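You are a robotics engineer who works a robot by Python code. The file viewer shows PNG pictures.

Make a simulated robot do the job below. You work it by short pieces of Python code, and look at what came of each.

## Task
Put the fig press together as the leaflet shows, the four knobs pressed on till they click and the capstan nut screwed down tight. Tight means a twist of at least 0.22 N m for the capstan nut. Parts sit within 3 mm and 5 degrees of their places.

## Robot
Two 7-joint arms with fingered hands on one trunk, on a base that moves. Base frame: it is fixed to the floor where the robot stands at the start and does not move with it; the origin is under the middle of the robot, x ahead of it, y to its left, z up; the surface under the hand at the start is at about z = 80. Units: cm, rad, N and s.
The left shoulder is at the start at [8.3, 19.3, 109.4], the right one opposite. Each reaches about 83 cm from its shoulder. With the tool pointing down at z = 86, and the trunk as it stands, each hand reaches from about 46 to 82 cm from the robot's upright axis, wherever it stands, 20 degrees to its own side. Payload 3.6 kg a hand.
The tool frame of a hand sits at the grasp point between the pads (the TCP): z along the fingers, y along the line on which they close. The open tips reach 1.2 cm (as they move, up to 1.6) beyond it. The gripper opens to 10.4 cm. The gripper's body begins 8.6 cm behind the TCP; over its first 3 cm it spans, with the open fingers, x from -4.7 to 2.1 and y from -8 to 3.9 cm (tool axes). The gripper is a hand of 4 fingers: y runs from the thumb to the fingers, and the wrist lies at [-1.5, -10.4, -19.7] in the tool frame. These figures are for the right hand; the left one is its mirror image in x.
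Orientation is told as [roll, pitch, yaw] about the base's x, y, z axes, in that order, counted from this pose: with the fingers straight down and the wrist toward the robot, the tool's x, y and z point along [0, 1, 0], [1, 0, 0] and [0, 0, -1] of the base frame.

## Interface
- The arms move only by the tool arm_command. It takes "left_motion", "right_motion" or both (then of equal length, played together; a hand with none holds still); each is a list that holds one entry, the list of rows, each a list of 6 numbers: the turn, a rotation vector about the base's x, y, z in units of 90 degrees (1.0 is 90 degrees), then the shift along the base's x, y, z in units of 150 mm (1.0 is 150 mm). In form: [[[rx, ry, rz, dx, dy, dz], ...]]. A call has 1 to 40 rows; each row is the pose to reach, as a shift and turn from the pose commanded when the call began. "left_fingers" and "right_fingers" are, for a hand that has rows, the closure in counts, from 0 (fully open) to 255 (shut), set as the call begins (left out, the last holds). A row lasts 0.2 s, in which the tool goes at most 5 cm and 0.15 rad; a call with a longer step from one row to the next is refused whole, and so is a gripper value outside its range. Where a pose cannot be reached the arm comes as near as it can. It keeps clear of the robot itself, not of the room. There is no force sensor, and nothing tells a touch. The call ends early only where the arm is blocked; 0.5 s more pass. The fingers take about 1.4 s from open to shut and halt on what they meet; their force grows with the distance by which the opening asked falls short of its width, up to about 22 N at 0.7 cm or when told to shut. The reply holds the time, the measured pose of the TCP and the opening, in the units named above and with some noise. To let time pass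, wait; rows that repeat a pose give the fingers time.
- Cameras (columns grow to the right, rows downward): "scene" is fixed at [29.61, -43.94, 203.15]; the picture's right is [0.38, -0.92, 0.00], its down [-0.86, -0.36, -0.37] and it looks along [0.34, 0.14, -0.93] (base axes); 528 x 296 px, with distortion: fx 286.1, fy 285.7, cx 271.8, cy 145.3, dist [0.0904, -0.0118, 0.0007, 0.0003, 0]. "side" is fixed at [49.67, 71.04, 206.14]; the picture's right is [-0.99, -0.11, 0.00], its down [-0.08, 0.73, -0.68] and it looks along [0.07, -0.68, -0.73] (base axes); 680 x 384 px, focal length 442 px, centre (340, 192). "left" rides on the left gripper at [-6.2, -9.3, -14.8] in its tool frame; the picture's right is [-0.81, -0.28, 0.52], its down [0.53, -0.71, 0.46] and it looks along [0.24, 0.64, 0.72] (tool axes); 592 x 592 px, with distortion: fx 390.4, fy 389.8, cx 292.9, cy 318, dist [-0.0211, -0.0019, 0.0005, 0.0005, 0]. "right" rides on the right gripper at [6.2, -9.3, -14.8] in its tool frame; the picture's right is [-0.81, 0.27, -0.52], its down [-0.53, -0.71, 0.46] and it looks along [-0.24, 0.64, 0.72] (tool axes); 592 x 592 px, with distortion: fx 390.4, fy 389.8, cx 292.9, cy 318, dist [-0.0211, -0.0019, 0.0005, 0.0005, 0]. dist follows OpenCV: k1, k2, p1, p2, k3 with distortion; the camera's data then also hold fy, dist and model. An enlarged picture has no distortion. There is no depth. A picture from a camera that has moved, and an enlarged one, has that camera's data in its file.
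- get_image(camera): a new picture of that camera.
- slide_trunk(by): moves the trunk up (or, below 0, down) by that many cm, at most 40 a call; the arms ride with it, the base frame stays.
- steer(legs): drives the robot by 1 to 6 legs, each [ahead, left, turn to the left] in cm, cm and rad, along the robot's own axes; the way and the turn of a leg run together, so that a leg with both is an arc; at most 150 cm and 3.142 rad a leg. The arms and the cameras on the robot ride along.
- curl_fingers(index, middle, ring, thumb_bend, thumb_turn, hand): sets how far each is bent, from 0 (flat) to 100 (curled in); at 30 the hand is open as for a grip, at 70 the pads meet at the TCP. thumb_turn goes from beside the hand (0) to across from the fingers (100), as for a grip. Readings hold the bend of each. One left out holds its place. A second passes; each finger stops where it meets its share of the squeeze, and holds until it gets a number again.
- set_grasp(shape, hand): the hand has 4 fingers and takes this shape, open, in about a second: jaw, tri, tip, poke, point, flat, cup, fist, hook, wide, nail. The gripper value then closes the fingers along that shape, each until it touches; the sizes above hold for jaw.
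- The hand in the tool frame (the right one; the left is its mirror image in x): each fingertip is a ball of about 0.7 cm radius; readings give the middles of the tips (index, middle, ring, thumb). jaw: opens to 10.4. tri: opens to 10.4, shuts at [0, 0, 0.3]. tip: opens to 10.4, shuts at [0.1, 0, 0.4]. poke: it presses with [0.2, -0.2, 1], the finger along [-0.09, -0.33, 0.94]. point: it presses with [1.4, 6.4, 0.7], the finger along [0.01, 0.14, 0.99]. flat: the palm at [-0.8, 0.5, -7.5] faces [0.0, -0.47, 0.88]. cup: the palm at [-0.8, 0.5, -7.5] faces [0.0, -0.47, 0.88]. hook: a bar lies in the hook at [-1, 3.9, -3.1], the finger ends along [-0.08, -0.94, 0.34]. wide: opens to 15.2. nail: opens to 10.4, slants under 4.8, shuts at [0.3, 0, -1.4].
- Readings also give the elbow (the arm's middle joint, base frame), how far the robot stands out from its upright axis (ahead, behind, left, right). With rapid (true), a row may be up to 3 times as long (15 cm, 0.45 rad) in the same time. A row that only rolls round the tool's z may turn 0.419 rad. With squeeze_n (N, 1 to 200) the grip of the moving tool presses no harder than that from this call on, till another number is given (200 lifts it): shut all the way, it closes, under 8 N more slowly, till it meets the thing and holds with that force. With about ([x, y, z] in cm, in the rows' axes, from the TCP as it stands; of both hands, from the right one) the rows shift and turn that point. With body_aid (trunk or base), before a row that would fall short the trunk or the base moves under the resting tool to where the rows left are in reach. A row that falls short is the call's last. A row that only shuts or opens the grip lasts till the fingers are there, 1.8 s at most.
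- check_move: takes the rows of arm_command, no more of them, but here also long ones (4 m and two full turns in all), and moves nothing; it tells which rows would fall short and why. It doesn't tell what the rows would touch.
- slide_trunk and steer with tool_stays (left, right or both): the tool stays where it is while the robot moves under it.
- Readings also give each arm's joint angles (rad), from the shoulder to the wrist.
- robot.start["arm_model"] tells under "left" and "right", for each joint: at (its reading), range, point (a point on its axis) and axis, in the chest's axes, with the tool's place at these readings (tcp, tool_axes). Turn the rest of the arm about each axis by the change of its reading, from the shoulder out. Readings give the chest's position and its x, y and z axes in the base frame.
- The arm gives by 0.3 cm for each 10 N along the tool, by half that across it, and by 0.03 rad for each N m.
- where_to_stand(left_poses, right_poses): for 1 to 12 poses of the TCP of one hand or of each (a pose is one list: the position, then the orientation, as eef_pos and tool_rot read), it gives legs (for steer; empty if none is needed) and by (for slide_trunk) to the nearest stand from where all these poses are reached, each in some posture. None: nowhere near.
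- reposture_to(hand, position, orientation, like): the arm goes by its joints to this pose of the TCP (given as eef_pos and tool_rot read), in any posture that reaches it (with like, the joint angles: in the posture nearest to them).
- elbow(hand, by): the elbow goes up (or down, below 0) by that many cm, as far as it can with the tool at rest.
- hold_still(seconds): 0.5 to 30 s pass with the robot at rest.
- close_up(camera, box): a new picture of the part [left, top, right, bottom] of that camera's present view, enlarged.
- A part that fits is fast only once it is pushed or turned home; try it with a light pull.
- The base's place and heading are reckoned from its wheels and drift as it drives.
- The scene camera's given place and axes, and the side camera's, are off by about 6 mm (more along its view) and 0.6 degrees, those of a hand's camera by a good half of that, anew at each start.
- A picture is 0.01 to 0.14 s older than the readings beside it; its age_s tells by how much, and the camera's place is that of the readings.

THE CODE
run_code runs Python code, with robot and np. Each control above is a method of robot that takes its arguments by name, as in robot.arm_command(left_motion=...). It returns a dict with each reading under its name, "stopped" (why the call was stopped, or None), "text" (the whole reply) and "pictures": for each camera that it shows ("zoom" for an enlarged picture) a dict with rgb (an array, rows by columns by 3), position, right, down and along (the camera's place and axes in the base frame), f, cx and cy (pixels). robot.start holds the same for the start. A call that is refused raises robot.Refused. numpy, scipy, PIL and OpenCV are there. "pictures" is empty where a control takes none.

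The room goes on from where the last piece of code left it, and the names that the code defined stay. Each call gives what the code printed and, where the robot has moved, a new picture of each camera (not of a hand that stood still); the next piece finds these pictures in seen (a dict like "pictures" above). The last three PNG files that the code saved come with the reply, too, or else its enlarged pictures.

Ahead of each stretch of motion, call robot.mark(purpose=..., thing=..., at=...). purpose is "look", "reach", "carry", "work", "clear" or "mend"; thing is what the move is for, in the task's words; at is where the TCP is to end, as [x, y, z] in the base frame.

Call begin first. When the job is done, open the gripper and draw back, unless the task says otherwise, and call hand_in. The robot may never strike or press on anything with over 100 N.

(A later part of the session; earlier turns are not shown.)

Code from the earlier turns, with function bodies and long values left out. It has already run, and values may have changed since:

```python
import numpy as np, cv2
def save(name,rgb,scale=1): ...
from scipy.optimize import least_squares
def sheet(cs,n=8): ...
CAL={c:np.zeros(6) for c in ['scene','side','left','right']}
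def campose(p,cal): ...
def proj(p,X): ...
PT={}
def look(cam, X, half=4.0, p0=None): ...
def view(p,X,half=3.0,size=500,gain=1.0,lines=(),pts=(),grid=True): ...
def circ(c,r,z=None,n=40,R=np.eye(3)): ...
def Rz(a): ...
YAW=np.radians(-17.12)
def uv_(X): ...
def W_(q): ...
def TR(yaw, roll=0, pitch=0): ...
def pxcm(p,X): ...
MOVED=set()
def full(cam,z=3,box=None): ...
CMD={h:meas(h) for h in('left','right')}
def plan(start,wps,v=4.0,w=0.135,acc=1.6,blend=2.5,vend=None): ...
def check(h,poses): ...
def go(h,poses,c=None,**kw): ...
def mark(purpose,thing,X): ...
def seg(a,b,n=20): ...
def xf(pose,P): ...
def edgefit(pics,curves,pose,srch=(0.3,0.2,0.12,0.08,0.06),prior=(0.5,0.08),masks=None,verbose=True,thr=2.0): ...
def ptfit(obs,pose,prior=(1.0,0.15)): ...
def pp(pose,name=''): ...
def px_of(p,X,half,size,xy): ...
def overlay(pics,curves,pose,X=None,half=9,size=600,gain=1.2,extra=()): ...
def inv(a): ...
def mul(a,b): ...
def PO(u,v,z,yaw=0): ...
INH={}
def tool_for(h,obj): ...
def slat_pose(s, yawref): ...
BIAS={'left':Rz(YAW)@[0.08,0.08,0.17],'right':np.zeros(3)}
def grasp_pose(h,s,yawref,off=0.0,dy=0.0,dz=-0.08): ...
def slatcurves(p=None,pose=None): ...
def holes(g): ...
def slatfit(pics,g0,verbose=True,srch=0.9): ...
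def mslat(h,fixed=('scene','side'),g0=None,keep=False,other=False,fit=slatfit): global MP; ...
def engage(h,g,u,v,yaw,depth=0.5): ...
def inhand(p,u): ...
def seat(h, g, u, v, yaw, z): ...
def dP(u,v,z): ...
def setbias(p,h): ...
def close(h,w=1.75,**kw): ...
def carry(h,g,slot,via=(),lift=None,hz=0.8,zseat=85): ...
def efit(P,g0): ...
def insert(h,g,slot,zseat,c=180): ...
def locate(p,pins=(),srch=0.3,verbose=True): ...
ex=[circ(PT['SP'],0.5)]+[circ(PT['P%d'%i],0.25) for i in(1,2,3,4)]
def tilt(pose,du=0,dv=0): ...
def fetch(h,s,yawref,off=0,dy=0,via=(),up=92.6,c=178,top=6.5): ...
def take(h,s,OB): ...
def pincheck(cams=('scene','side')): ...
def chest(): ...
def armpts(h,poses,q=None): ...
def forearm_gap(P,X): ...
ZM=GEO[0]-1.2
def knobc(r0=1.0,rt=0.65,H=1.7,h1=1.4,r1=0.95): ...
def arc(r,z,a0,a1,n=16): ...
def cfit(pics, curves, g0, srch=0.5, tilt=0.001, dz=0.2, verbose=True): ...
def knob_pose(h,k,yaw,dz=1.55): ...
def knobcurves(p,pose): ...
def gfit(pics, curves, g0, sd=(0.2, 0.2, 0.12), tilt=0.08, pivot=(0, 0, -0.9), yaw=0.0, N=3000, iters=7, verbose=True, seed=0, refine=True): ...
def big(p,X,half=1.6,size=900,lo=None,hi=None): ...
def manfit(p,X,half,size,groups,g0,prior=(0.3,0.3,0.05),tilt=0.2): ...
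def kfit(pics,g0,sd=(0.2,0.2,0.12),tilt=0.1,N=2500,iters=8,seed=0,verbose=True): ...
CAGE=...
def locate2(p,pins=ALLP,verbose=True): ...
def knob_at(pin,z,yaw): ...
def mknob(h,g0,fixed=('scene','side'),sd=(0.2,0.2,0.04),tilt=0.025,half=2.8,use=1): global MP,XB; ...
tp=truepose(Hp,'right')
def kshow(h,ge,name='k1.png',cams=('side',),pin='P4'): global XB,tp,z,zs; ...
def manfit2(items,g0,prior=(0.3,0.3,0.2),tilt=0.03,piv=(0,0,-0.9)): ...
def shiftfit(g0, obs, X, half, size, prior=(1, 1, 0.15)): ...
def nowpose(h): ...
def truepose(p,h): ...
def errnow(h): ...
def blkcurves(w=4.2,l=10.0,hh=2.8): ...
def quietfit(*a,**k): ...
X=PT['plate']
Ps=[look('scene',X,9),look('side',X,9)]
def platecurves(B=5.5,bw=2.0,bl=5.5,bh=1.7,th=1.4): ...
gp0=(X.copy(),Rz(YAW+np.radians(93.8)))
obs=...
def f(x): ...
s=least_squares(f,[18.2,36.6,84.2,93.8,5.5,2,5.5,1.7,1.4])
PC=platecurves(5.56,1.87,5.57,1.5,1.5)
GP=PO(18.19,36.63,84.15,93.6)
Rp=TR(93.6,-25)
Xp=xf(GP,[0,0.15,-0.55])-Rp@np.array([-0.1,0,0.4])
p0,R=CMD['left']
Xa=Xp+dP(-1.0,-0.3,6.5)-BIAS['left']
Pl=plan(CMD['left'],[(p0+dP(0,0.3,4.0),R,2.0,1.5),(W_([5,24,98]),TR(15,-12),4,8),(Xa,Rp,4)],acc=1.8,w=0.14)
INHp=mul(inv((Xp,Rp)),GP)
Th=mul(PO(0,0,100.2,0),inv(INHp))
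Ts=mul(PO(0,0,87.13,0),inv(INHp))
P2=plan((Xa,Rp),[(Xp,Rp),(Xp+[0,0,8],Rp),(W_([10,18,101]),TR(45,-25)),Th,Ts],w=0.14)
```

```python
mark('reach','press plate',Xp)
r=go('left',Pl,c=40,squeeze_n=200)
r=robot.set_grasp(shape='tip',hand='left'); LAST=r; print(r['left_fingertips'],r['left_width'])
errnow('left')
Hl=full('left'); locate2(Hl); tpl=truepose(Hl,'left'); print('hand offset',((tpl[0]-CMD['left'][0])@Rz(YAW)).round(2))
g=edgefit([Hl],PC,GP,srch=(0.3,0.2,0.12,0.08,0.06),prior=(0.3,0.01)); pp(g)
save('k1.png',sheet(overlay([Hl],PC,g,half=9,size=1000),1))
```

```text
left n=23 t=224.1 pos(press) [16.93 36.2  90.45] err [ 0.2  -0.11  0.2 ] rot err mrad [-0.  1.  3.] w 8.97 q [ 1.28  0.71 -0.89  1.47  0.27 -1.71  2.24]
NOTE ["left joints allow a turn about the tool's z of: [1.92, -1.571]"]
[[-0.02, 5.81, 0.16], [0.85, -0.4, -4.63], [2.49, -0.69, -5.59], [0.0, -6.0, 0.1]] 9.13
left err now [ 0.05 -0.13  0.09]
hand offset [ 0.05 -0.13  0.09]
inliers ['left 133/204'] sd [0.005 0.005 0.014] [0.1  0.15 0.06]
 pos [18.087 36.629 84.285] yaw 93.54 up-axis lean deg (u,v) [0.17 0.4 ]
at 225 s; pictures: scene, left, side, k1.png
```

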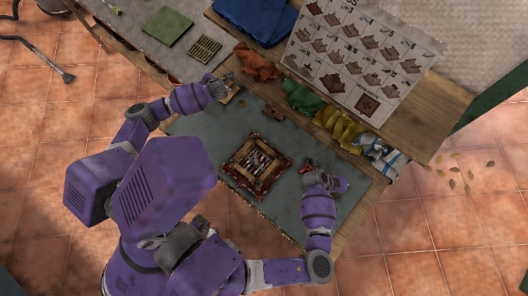

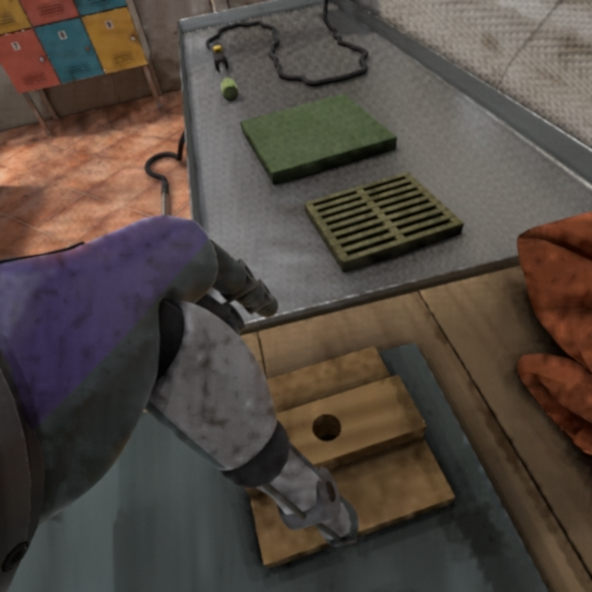

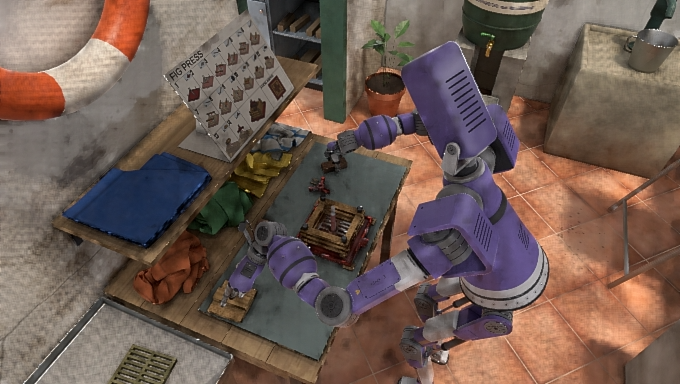

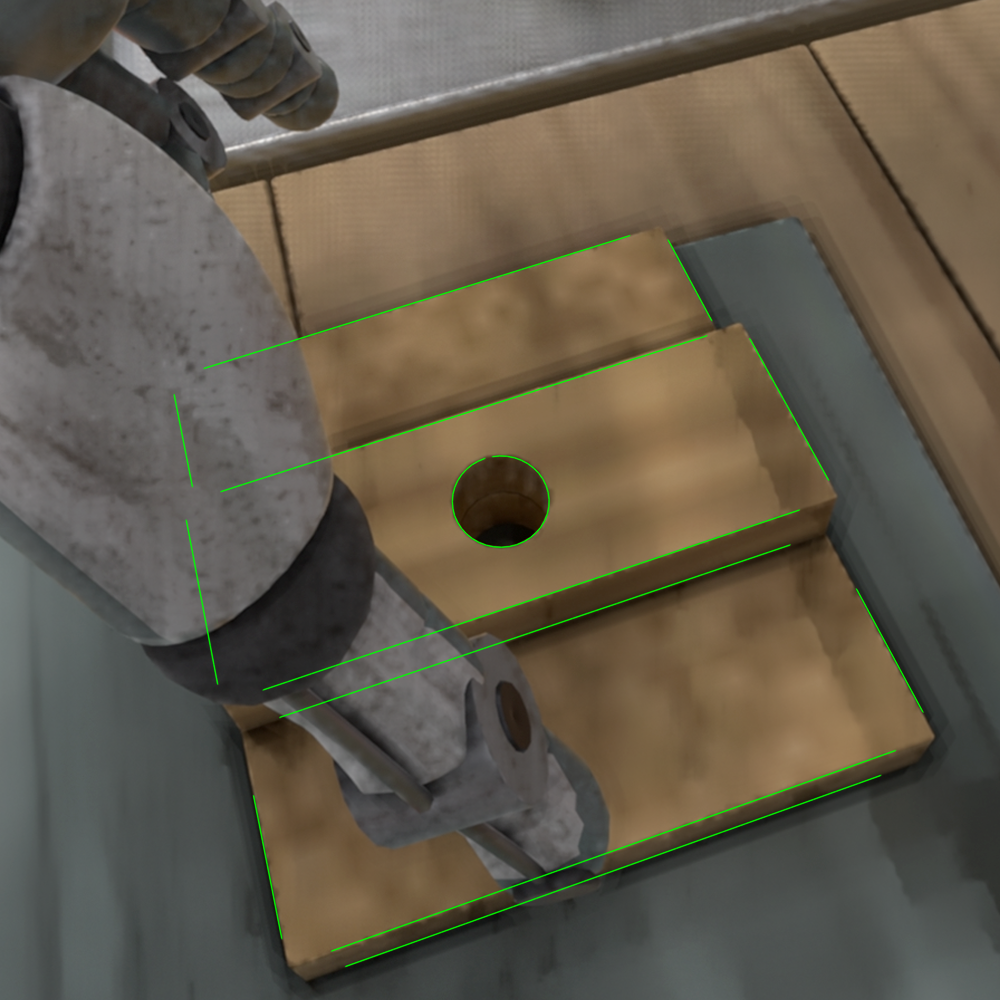

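```python
BIAS['left']=dP(0.12,-0.1,0.08)
Xp=xf(GP,[0,0.1,-0.52])-Rp@np.array([0,0,0.4])-BIAS['left']
mark('reach','press plate',Xp)
r=go('left',plan(CMD['left'],[(Xp+dP(0,0,2.5),Rp,2.0,1.0),(Xp,Rp,1.0)]),c=125); print(r['left_fingertips']); errnow('left')
r=close('left',w=3.9); errnow('left')
Hl=full('left'); MOVED.add('plate'); locate2(Hl); tpl=truepose(Hl,'left')
Ps=[Hl,look('side',GP[0],9),look('scene',GP[0],9)]
g=edgefit([Hl],PC,GP,srch=(0.3,0.2,0.12,0.08,0.06),prior=(0.3,0.02)); pp(g); print('in hand',mul(inv(tpl),g)[0].round(2))
save('k1.png',sheet(overlay(Ps,PC,g,half=8,size=640),3))
```

```text
left n=6 t=226.7 pos(press) [17.99 36.78 83.94] err [0.19 0.06 0.03] rot err mrad [2. 1. 2.] w 5.09 q [ 1.23  0.64 -0.94  1.27  0.22 -1.53  2.28]
NOTE ["left joints allow a turn about the tool's z of: [3.316, -1.222]"]
[[-0.01, 3.28, 0.41], [0.95, -0.42, -4.71], [2.44, -0.63, -5.57], [0.0, -3.34, 0.27]]
left err now [0.05 0.03 0.02]
left n=1 t=228.0 pos(press) [17.97 36.77 83.92] err [0.17 0.06 0.01] rot err mrad [2. 1. 2.] w 3.28 q [ 1.23  0.64 -0.94  1.27  0.22 -1.53  2.28]
NOTE ["left joints allow a turn about the tool's z of: [3.316, -1.222]"]
[[-0.04, 2.19, 0.35], [0.9, -0.42, -4.93], [2.44, -0.65, -5.65], [-0.04, -2.51, 0.3]]
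left err now [0.05 0.03 0.01]
inliers ['left 141/199'] sd [0.006 0.005 0.012] [0.1  0.14 0.07]
 pos [18.096 36.67  84.248] yaw 93.50 up-axis lean deg (u,v) [0.43 0.31]
in hand [-0.35 -0.09 -0.19]
at 228 s; pictures: scene, left, side, k1.png
```

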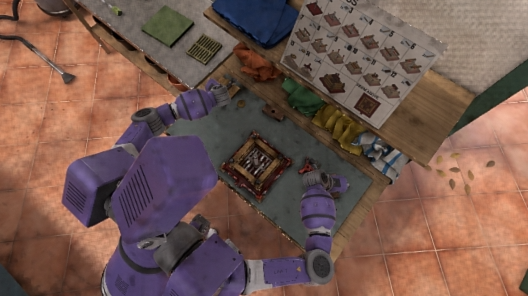

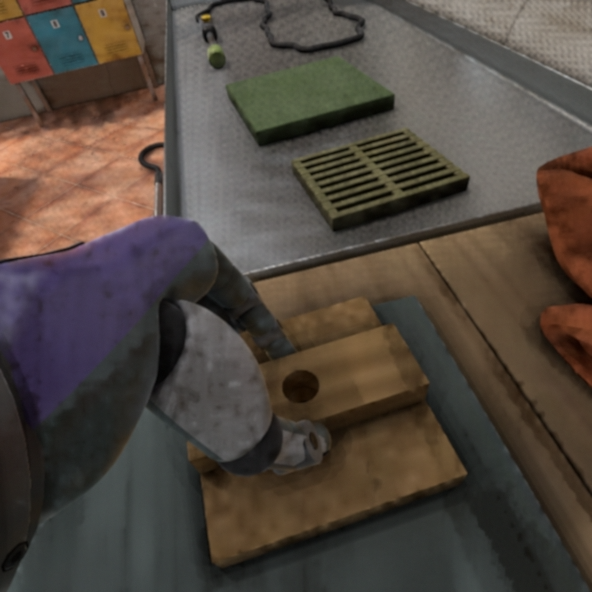

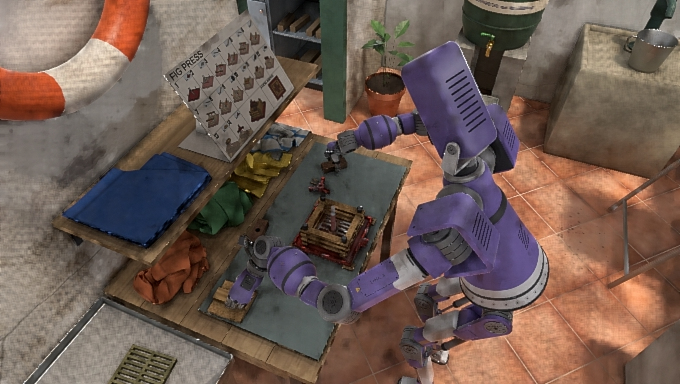

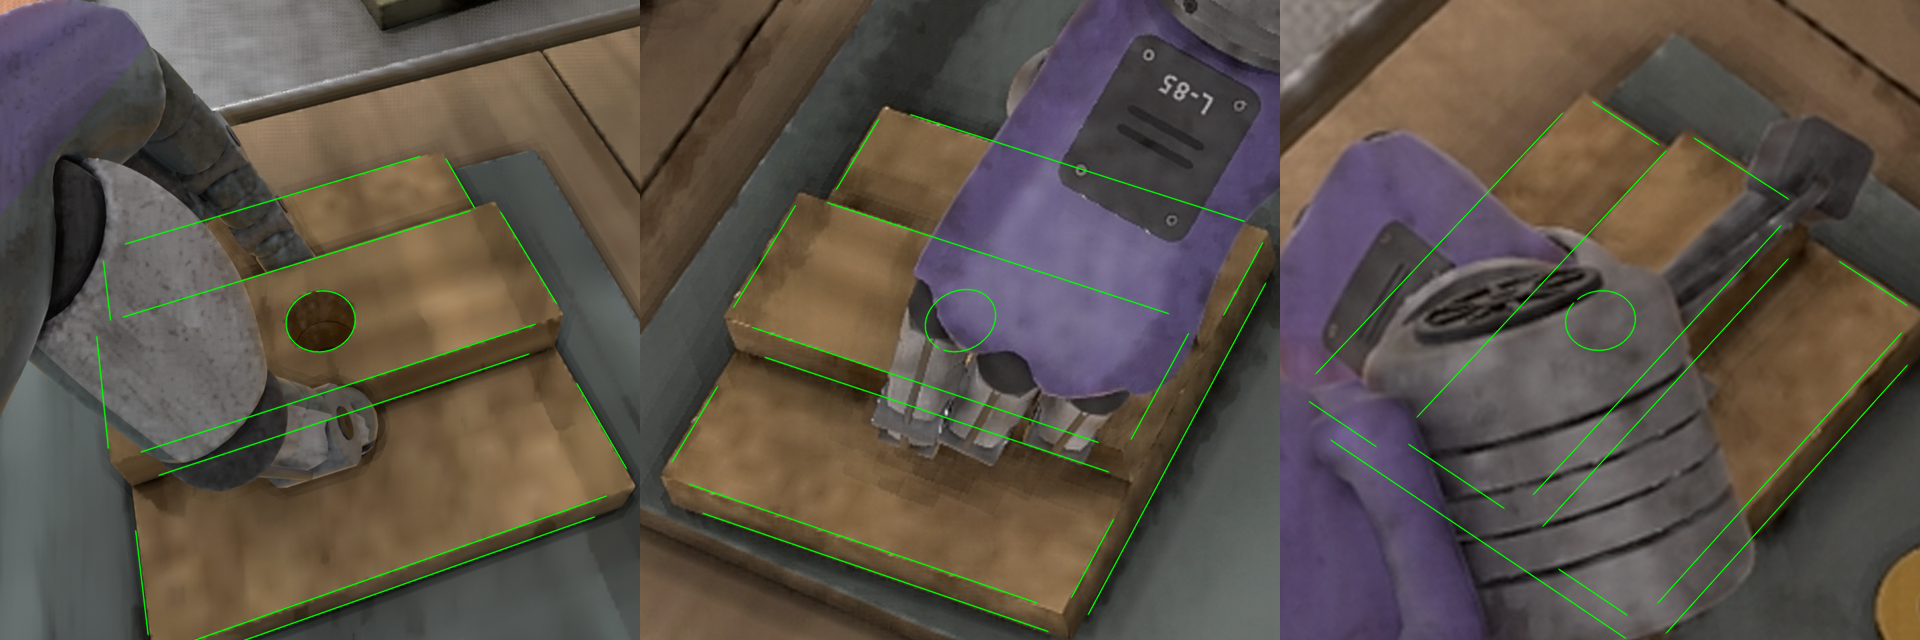

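```python
INH['left']=mul(inv(tpl),g)
BIAS['left']=dP(0.05,0.05,0.05)
T=tool_for('left',PO(0,0,99.9,0)); T=(T[0]-BIAS['left'],T[1])
p0,R=CMD['left']
Pl=plan(CMD['left'],[(p0+dP(-0.3,-0.2,7),R,2.0,3),(W_([9,19,101.5]),TR(47,-25),3.2,8),(T[0]+dP(0.3,0.6,1.5),T[1],3.0,1.2),(T[0],T[1],1)],acc=1.2,w=0.13*3.2/4*1.25)
print(len(Pl),check('left',Pl)[:30])
mark('carry','press plate',T[0])
r=go('left',Pl); errnow('left'); print(r['left_fingertips'])
def mpart(h,curves,g0,fixed=('side','scene'),half=8,prior=(0.4,0.06),srch=(0.35,0.25,0.15,0.1,0.07,0.05),name='k1.png',use=None):
    global MP,tp,Hh
    Hh=full(h); o=locate2(Hh); tp=truepose(Hh,h); print('hand offset',((tp[0]-CMD[h][0])@Rz(YAW)).round(2))
    if g0 is None: g0=mul(tp,INH[h])
    MP=[Hh]+[look(c,g0[0],half) for c in fixed]
    g=edgefit([MP[i] for i in use] if use else MP,curves,g0,srch=srch,prior=prior); pp(g); print('in hand',mul(inv(tp),g)[0].round(2))
    save(name,sheet(overlay(MP,curves,g,half=half,size=640,extra=ex+CAGE),len(MP)))
    return g
g=mpart('left',PC,None)
print('bottom of hole',uv_(xf(g,[0,0,-3])).round(2),'spindle',uv_(PT['SP']).round(2))
```

```text
23 every row is in reach
left fin
left n=23 t=233.1 pos(press) [-0.04  0.31 99.68] err [-0.08  0.12  0.15] rot err mrad [-4. -5.  2.] w 2.85 q [ 1.34  0.67 -1.06  2.31  0.64 -1.44  1.52]
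NOTE ["left joints allow a turn about the tool's z of: [4.189, -1.571]"]
left err now [-0.07  0.01  0.03]
[[-0.36, 2.09, 0.38], [0.87, -0.35, -5.84], [2.54, -0.37, -6.56], [-0.04, -2.51, 0.3]]
landmarks {'nut': 0.1} dv [-0.01  0.05  0.  ] [-0.8 -0.2  0.3]
cage edges 60/73 dv [-0.04  0.04  0.02] [-0.3  0.5  2.2]
hand offset [-0.08  0.07 -0.01]
inliers ['left 120/191', 'side 69/157', 'scene 142/245'] sd [0.004 0.004 0.008] [0.1  0.09 0.05]
 pos [-0.131 -0.274 99.777] yaw -3.96 up-axis lean deg (u,v) [-1.14 -1.52]
in hand [-0.59 -0.09 -0.01]
bottom of hole [-0.07 -0.19 96.78] spindle [-0.    0.04 95.93]
at 233 s; pictures: scene, left, side, k1.png
```

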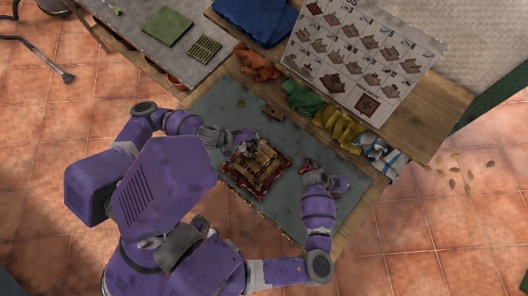

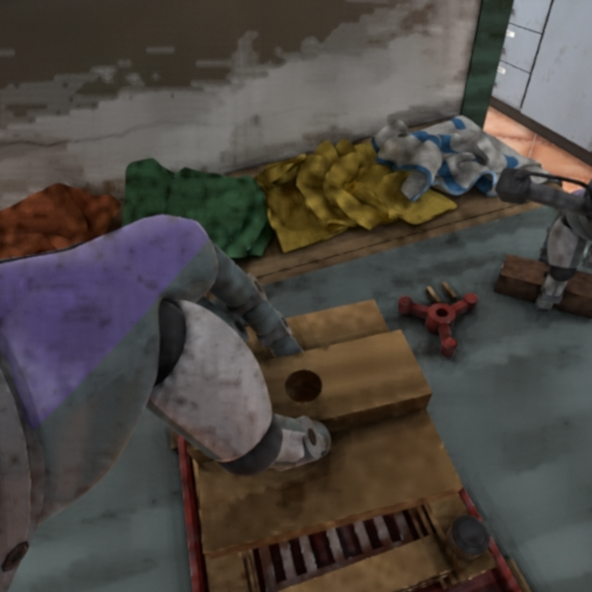

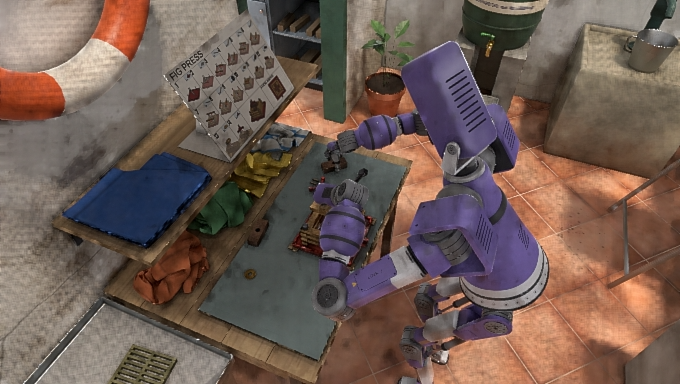

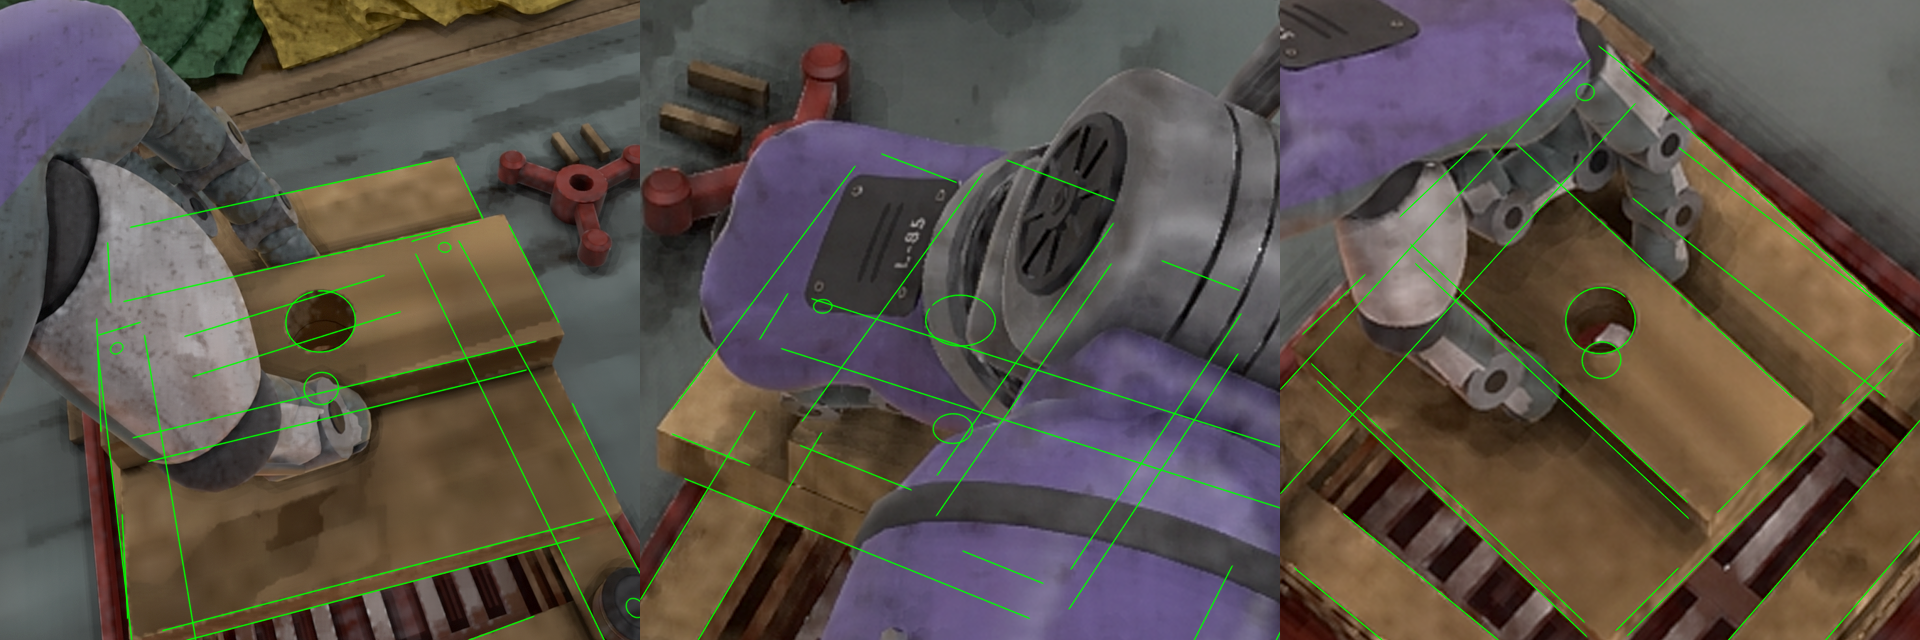

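```python
SPU=uv_(PT['SP'])
def place_rel(h,g,target):
    # tool pose that takes the object from measured pose g to target, keeping the present command error
    return mul(mul(target,inv(g)),CMD[h])
T1=place_rel('left',g,PO(0,0.02,99.2,0)); T2=place_rel('left',g,PO(0,0.02,95.6,0))
mark('carry','press plate',T2[0])
r=go('left',plan(CMD['left'],[(T1[0],T1[1],1.2,0.3),(T2[0],T2[1],1.0)],w=0.05*4/1.2)); errnow('left'); print(r['left_fingertips'])
g=mpart('left',PC,PO(0,0.02,95.6,0),fixed=('scene',))
print('bottom of hole',uv_(xf(g,[0,0,-3])).round(2))
z=look('left',PT['SP'],2); z['dv']=Hh.get('dv',0); zc=look('scene',PT['SP'],2)
L=[circ(PT['SP'],0.5),xf(g,circ([0,0,0],0.87))]
save('k2.png',np.hstack([view(p,PT['SP'],1.6,700,1.5,grid=False,lines=L) for p in(z,zc)]))
```

```text
left n=6 t=234.8 pos(press) [ 0.16  0.67 95.51] err [0.02 0.19 0.18] rot err mrad [-3. -3.  2.] w 2.97 q [ 1.23  0.68 -1.09  2.28  0.51 -1.38  1.57]
NOTE ["left joints allow a turn about the tool's z of: [1.047, -1.571]"]
left err now [0.09 0.02 0.08]
[[-0.39, 2.2, 0.39], [0.87, -0.35, -5.84], [2.54, -0.37, -6.56], [-0.22, -2.52, 0.34]]
landmarks {'nut': 0.2, 'SP': 0.2} dv [-0.1   0.04 -0.05] [-0.   0.3  0.2]
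cage edges 80/89 dv [-0.1   0.03 -0.02] [-0.1  0.6 -0.7]
hand offset [0.07 0.11 0.08]
inliers ['left 128/197', 'scene 169/247'] sd [0.004 0.005 0.01 ] [0.13 0.09 0.05]
 pos [ 0.139 -0.014 95.735] yaw 2.10 up-axis lean deg (u,v) [1.27 1.32]
in hand [-0.68 -0.11 -0.01]
bottom of hole [ 0.07 -0.08 92.74]
at 235 s; pictures: scene, left, side, k1.png, k2.png
```

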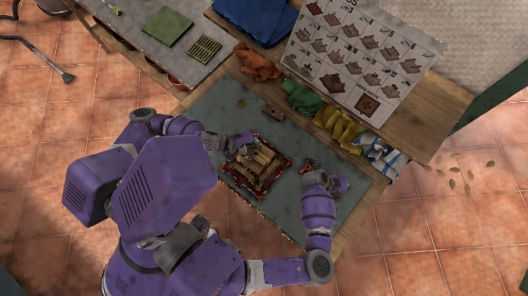

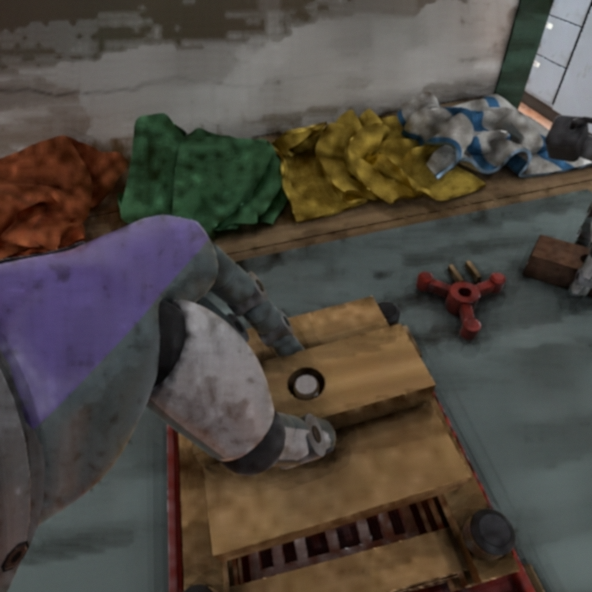

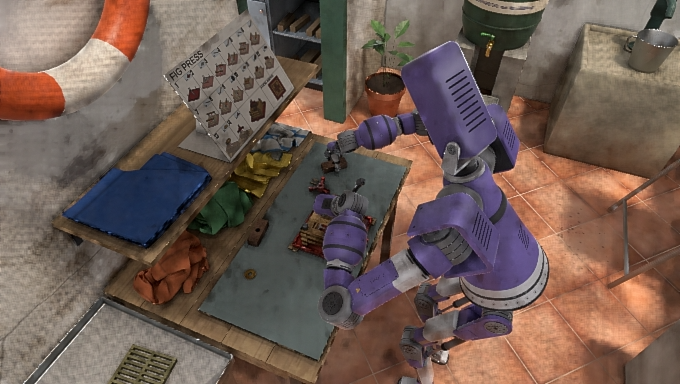

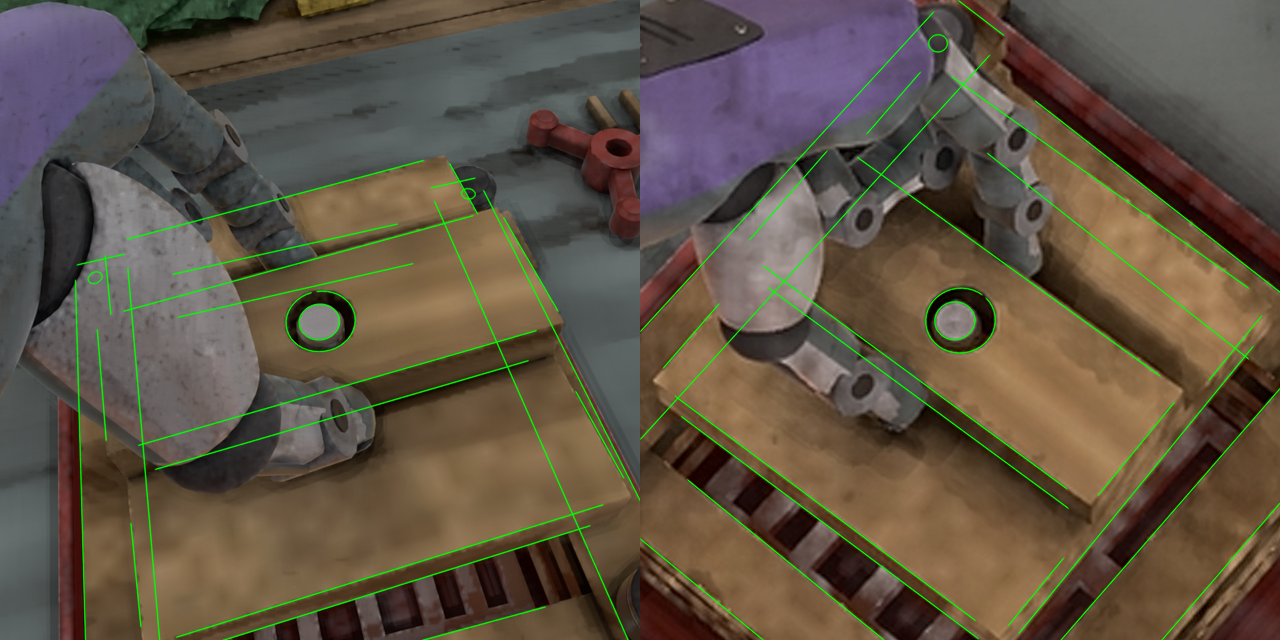

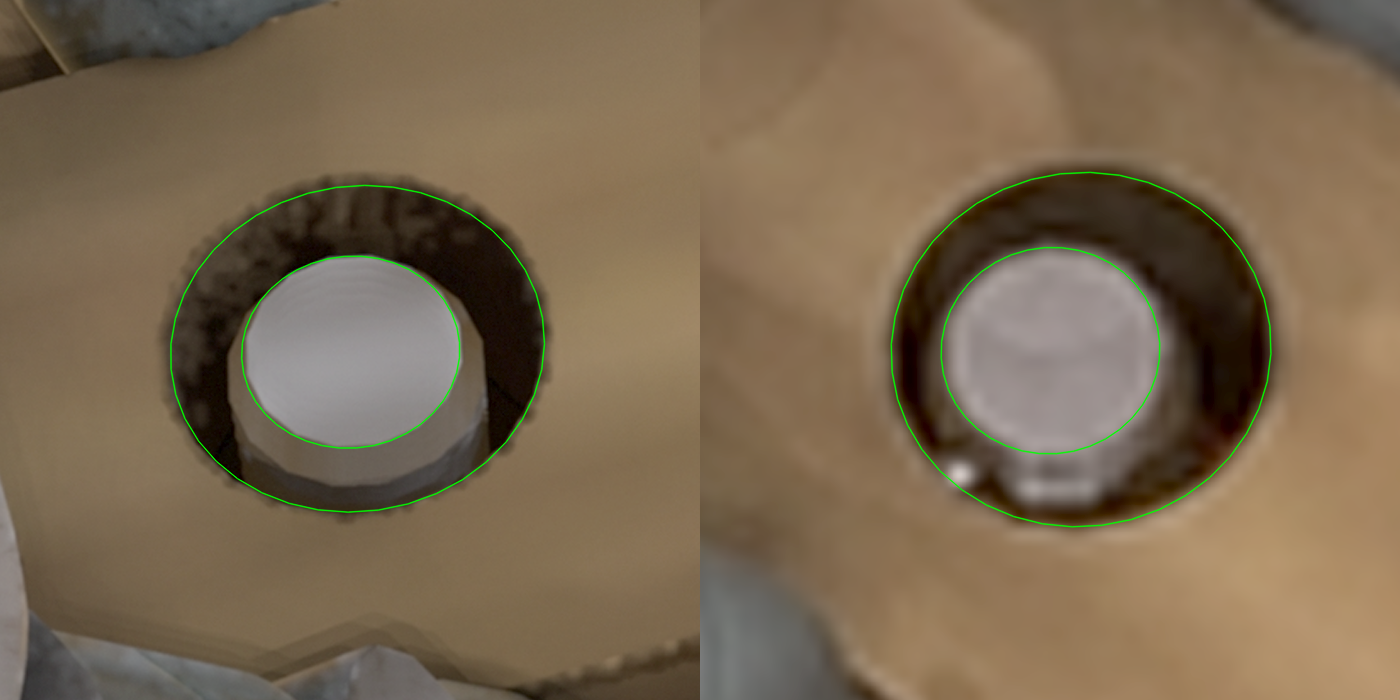

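```python
T1=place_rel('left',g,PO(0,0.03,95.45,0))
mark('carry','press plate',T1[0]-[0,0,8.3])
r=go('left',plan(CMD['left'],[(T1[0],T1[1],0.4)],w=0.2)); errnow('left'); print(r['left_fingertips'])
g=mpart('left',PC,PO(0,0.03,95.45,0),fixed=('scene',))
print('bottom of hole',uv_(xf(g,[0,0,-3])).round(2))
z=look('left',PT['SP'],2); z['dv']=Hh.get('dv',0); zc=look('scene',PT['SP'],2)
L=[circ(PT['SP'],0.5),xf(g,circ([0,0,0],0.88))]
save('k2.png',np.hstack([view(p,PT['SP'],1.6,700,1.5,grid=False,lines=L) for p in(z,zc)]))
```

```text
left n=3 t=235.8 pos(press) [ 0.01  0.62 95.14] err [-0.01  0.08  0.08] rot err mrad [-5. -2.  1.] w 2.94 q [ 1.23  0.69 -1.1   2.28  0.5  -1.36  1.54]
NOTE ["left joints allow a turn about the tool's z of: [0.873, -1.571]"]
left err now [0.02 0.11 0.12]
[[-0.39, 2.2, 0.39], [0.87, -0.35, -5.84], [2.54, -0.37, -6.56], [-0.35, -2.45, 0.38]]
landmarks {'nut': 0.1, 'SP': 0.0} dv [-0.06  0.04  0.01] [-0.3 -1.  -0.1]
cage edges 69/94 dv [-0.01  0.07  0.11] [ 0.2 -3.7 -1.1]
hand offset [0.07 0.2  0.01]
inliers ['left 129/194', 'scene 177/244'] sd [0.004 0.005 0.01 ] [0.12 0.09 0.06]
 pos [ 0.017  0.004 95.414] yaw 2.82 up-axis lean deg (u,v) [1.25 0.98]
in hand [-0.8 -0.1 -0. ]
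bottom of hole [-0.05 -0.05 92.42]
at 236 s; pictures: scene, left, side, k1.png, k2.png
```

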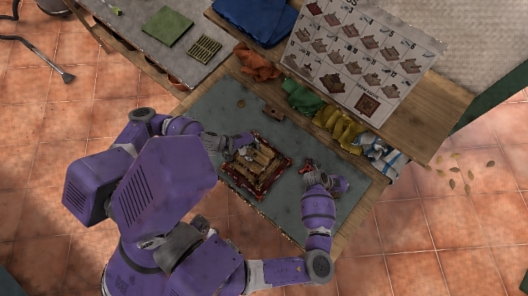

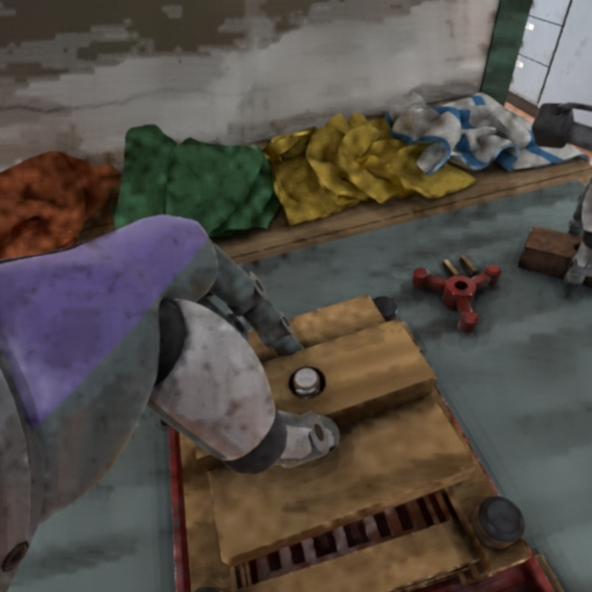

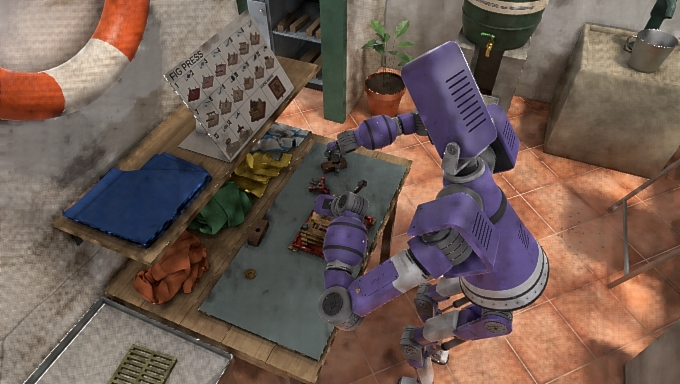

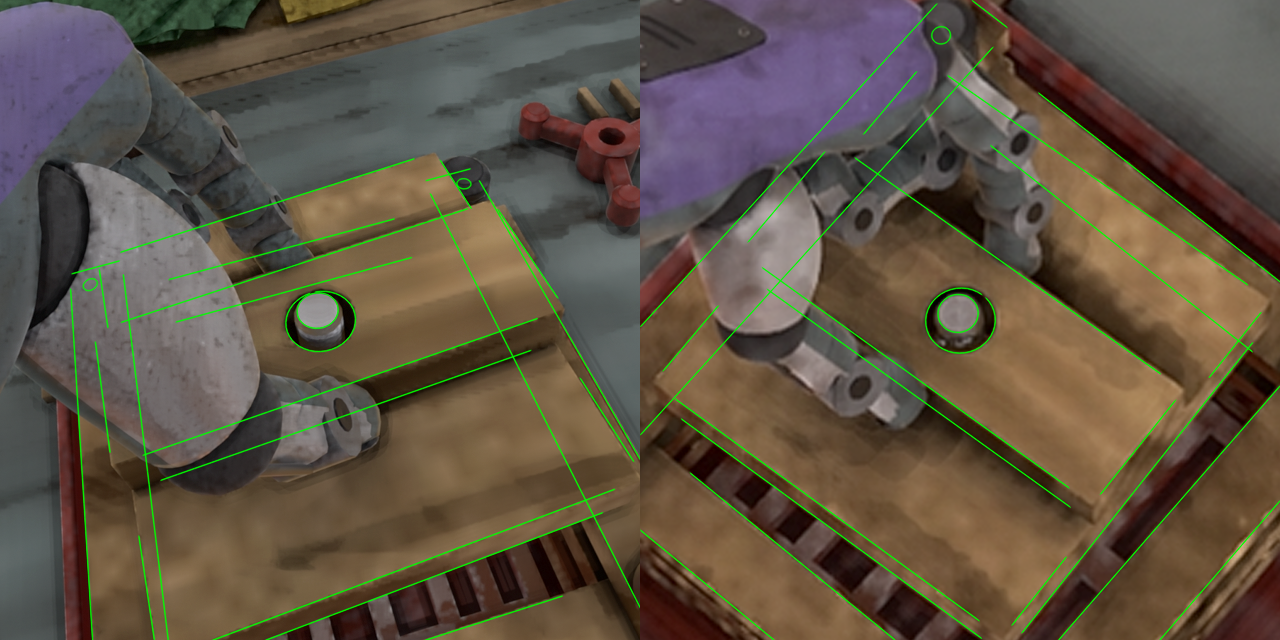

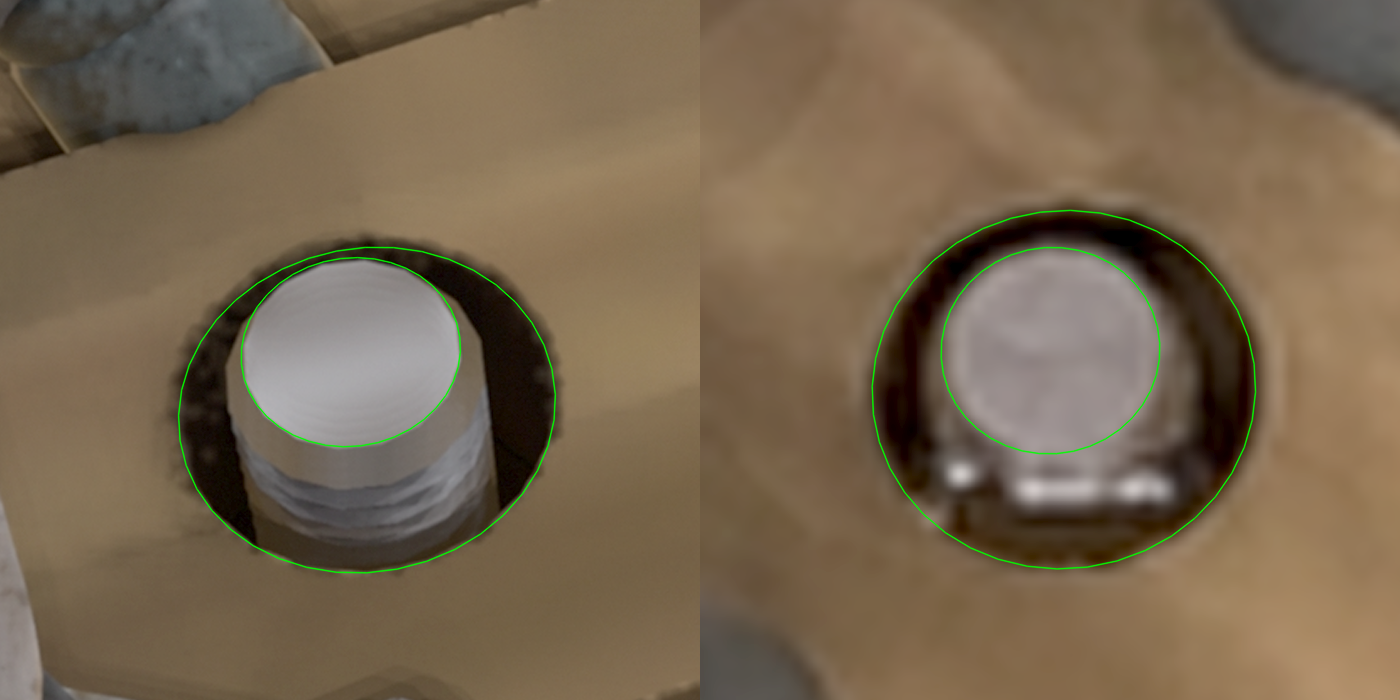

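```python
e0=errnow('left')
T1=place_rel('left',g,PO(0,0.07,95.35,-0.8)); T2=place_rel('left',g,PO(0,0.08,94.5,-0.8))
r=go('left',plan(CMD['left'],[(T1[0],T1[1],0.5,0.05),(T2[0],T2[1],0.35)],w=0.3)); errnow('left'); print(r['left_fingertips'])
g=mpart('left',PC,PO(0,0.03,94.5,0),fixed=('scene',))
print('bottom of hole',uv_(xf(g,[0,0,-3])).round(2))
```

```text
left err now [0.02 0.11 0.12]
left n=5 t=237.2 pos(press) [ 0.12  0.81 94.38] err [0.07 0.19 0.22] rot err mrad [-3.  1.  2.] w 2.94 q [ 1.24  0.72 -1.13  2.27  0.5  -1.3   1.48]
NOTE ["left joints allow a turn about the tool's z of: [0.873, -1.571]"]
left err now [0.07 0.05 0.19]
[[-0.39, 2.2, 0.39], [0.87, -0.35, -5.84], [2.54, -0.37, -6.56], [-0.35, -2.45, 0.38]]
landmarks {'nut': 0.1} dv [-0.04 -0.02  0.01] [ 0.3 -0.6 -0.2]
cage edges 75/93 dv [-0.03 -0.01  0.  ] [ 0.6 -0.6  0.3]
hand offset [0.11 0.09 0.21]
inliers ['left 121/184', 'scene 146/249'] sd [0.005 0.005 0.01 ] [0.13 0.09 0.06]
 pos [-0.016  0.057 94.65 ] yaw -0.86 up-axis lean deg (u,v) [0.19 0.02]
in hand [-0.71 -0.14  0.01]
bottom of hole [-0.03  0.06 91.65]
at 237 s; pictures: scene, left, side, k1.png
```

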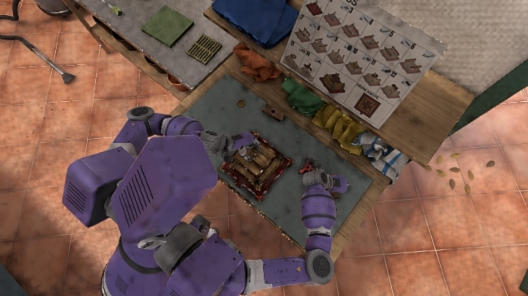

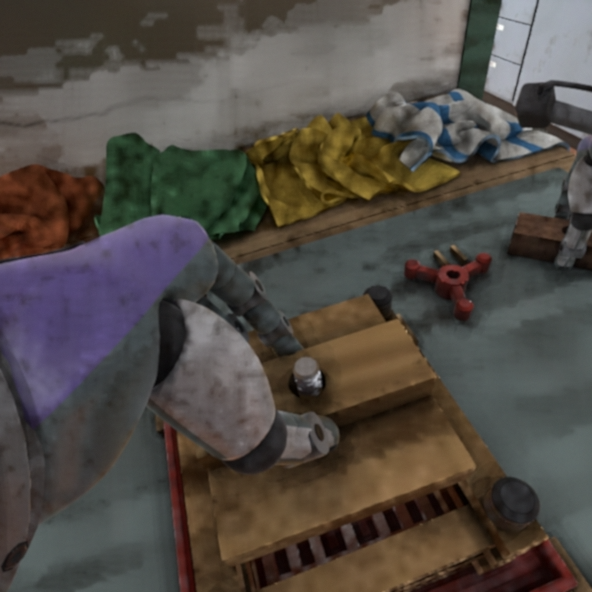

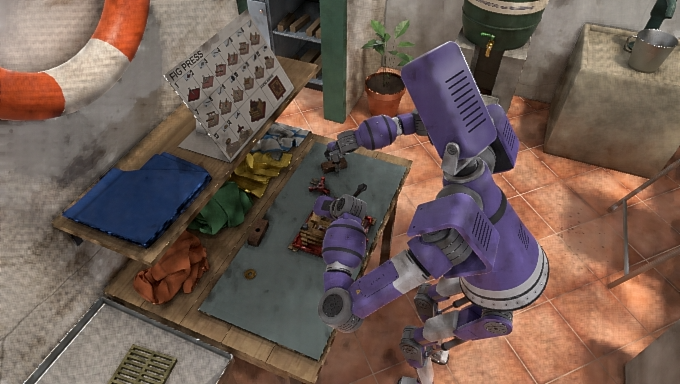

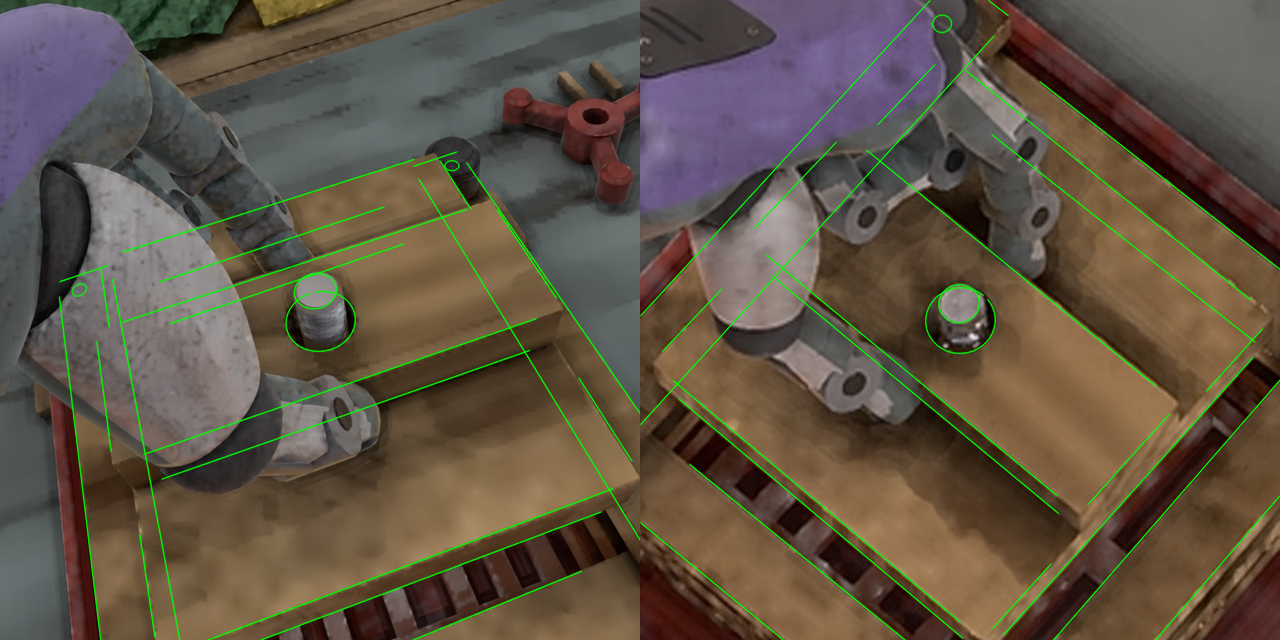

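```python
T1=place_rel('left',g,PO(0,0.02,92.8,-0.1)); T2=place_rel('left',g,PO(0,0.02,88.2,-0.1)); T3=place_rel('left',g,PO(0,0.02,87.15,-0.1))
r=go('left',plan(CMD['left'],[(T1[0],T1[1],1.0,0.5),(T2[0],T2[1],1.2,0.3),(T3[0],T3[1],0.5)],w=0.135)); errnow('left'); print(r['left_fingertips'])
g=mpart('left',PC,PO(0,0.02,87.15,0),fixed=('scene',))
save('k2.png',Hh['rgb'][500:1800,300:1600])
```

```text
left n=8 t=239.4 pos(press) [ 0.01  0.76 86.83] err [-0.04  0.18  0.17] rot err mrad [-4.  7.  1.] w 3.13 q [ 1.1   0.7  -1.2   2.14  0.32 -1.13  1.5 ]
NOTE ["left joints allow a turn about the tool's z of: [6.109, -1.745]"]
left err now [0.08 0.13 0.3 ]
[[-0.76, 1.77, 0.46], [0.87, -0.35, -5.84], [2.54, -0.37, -6.56], [-0.27, -2.13, 0.2]]
landmarks {'nut': 0.1, 'SP': 0.0} dv [-0.01 -0.01 -0.03] [0.1 0.4 0.1]
cage edges 116/152 dv [-0.02 -0.03  0.03] [-0.1  1.7 -0.4]
hand offset [0.12 0.1  0.3 ]
inliers ['left 63/120', 'scene 105/220'] sd [0.007 0.006 0.014] [0.16 0.11 0.08]
 pos [-0.128 -0.03  87.293] yaw -3.11 up-axis lean deg (u,v) [-2.12 -2.43]
in hand [-0.8  -0.28 -0.01]
at 239 s; pictures: scene, left, side, k1.png, k2.png
```

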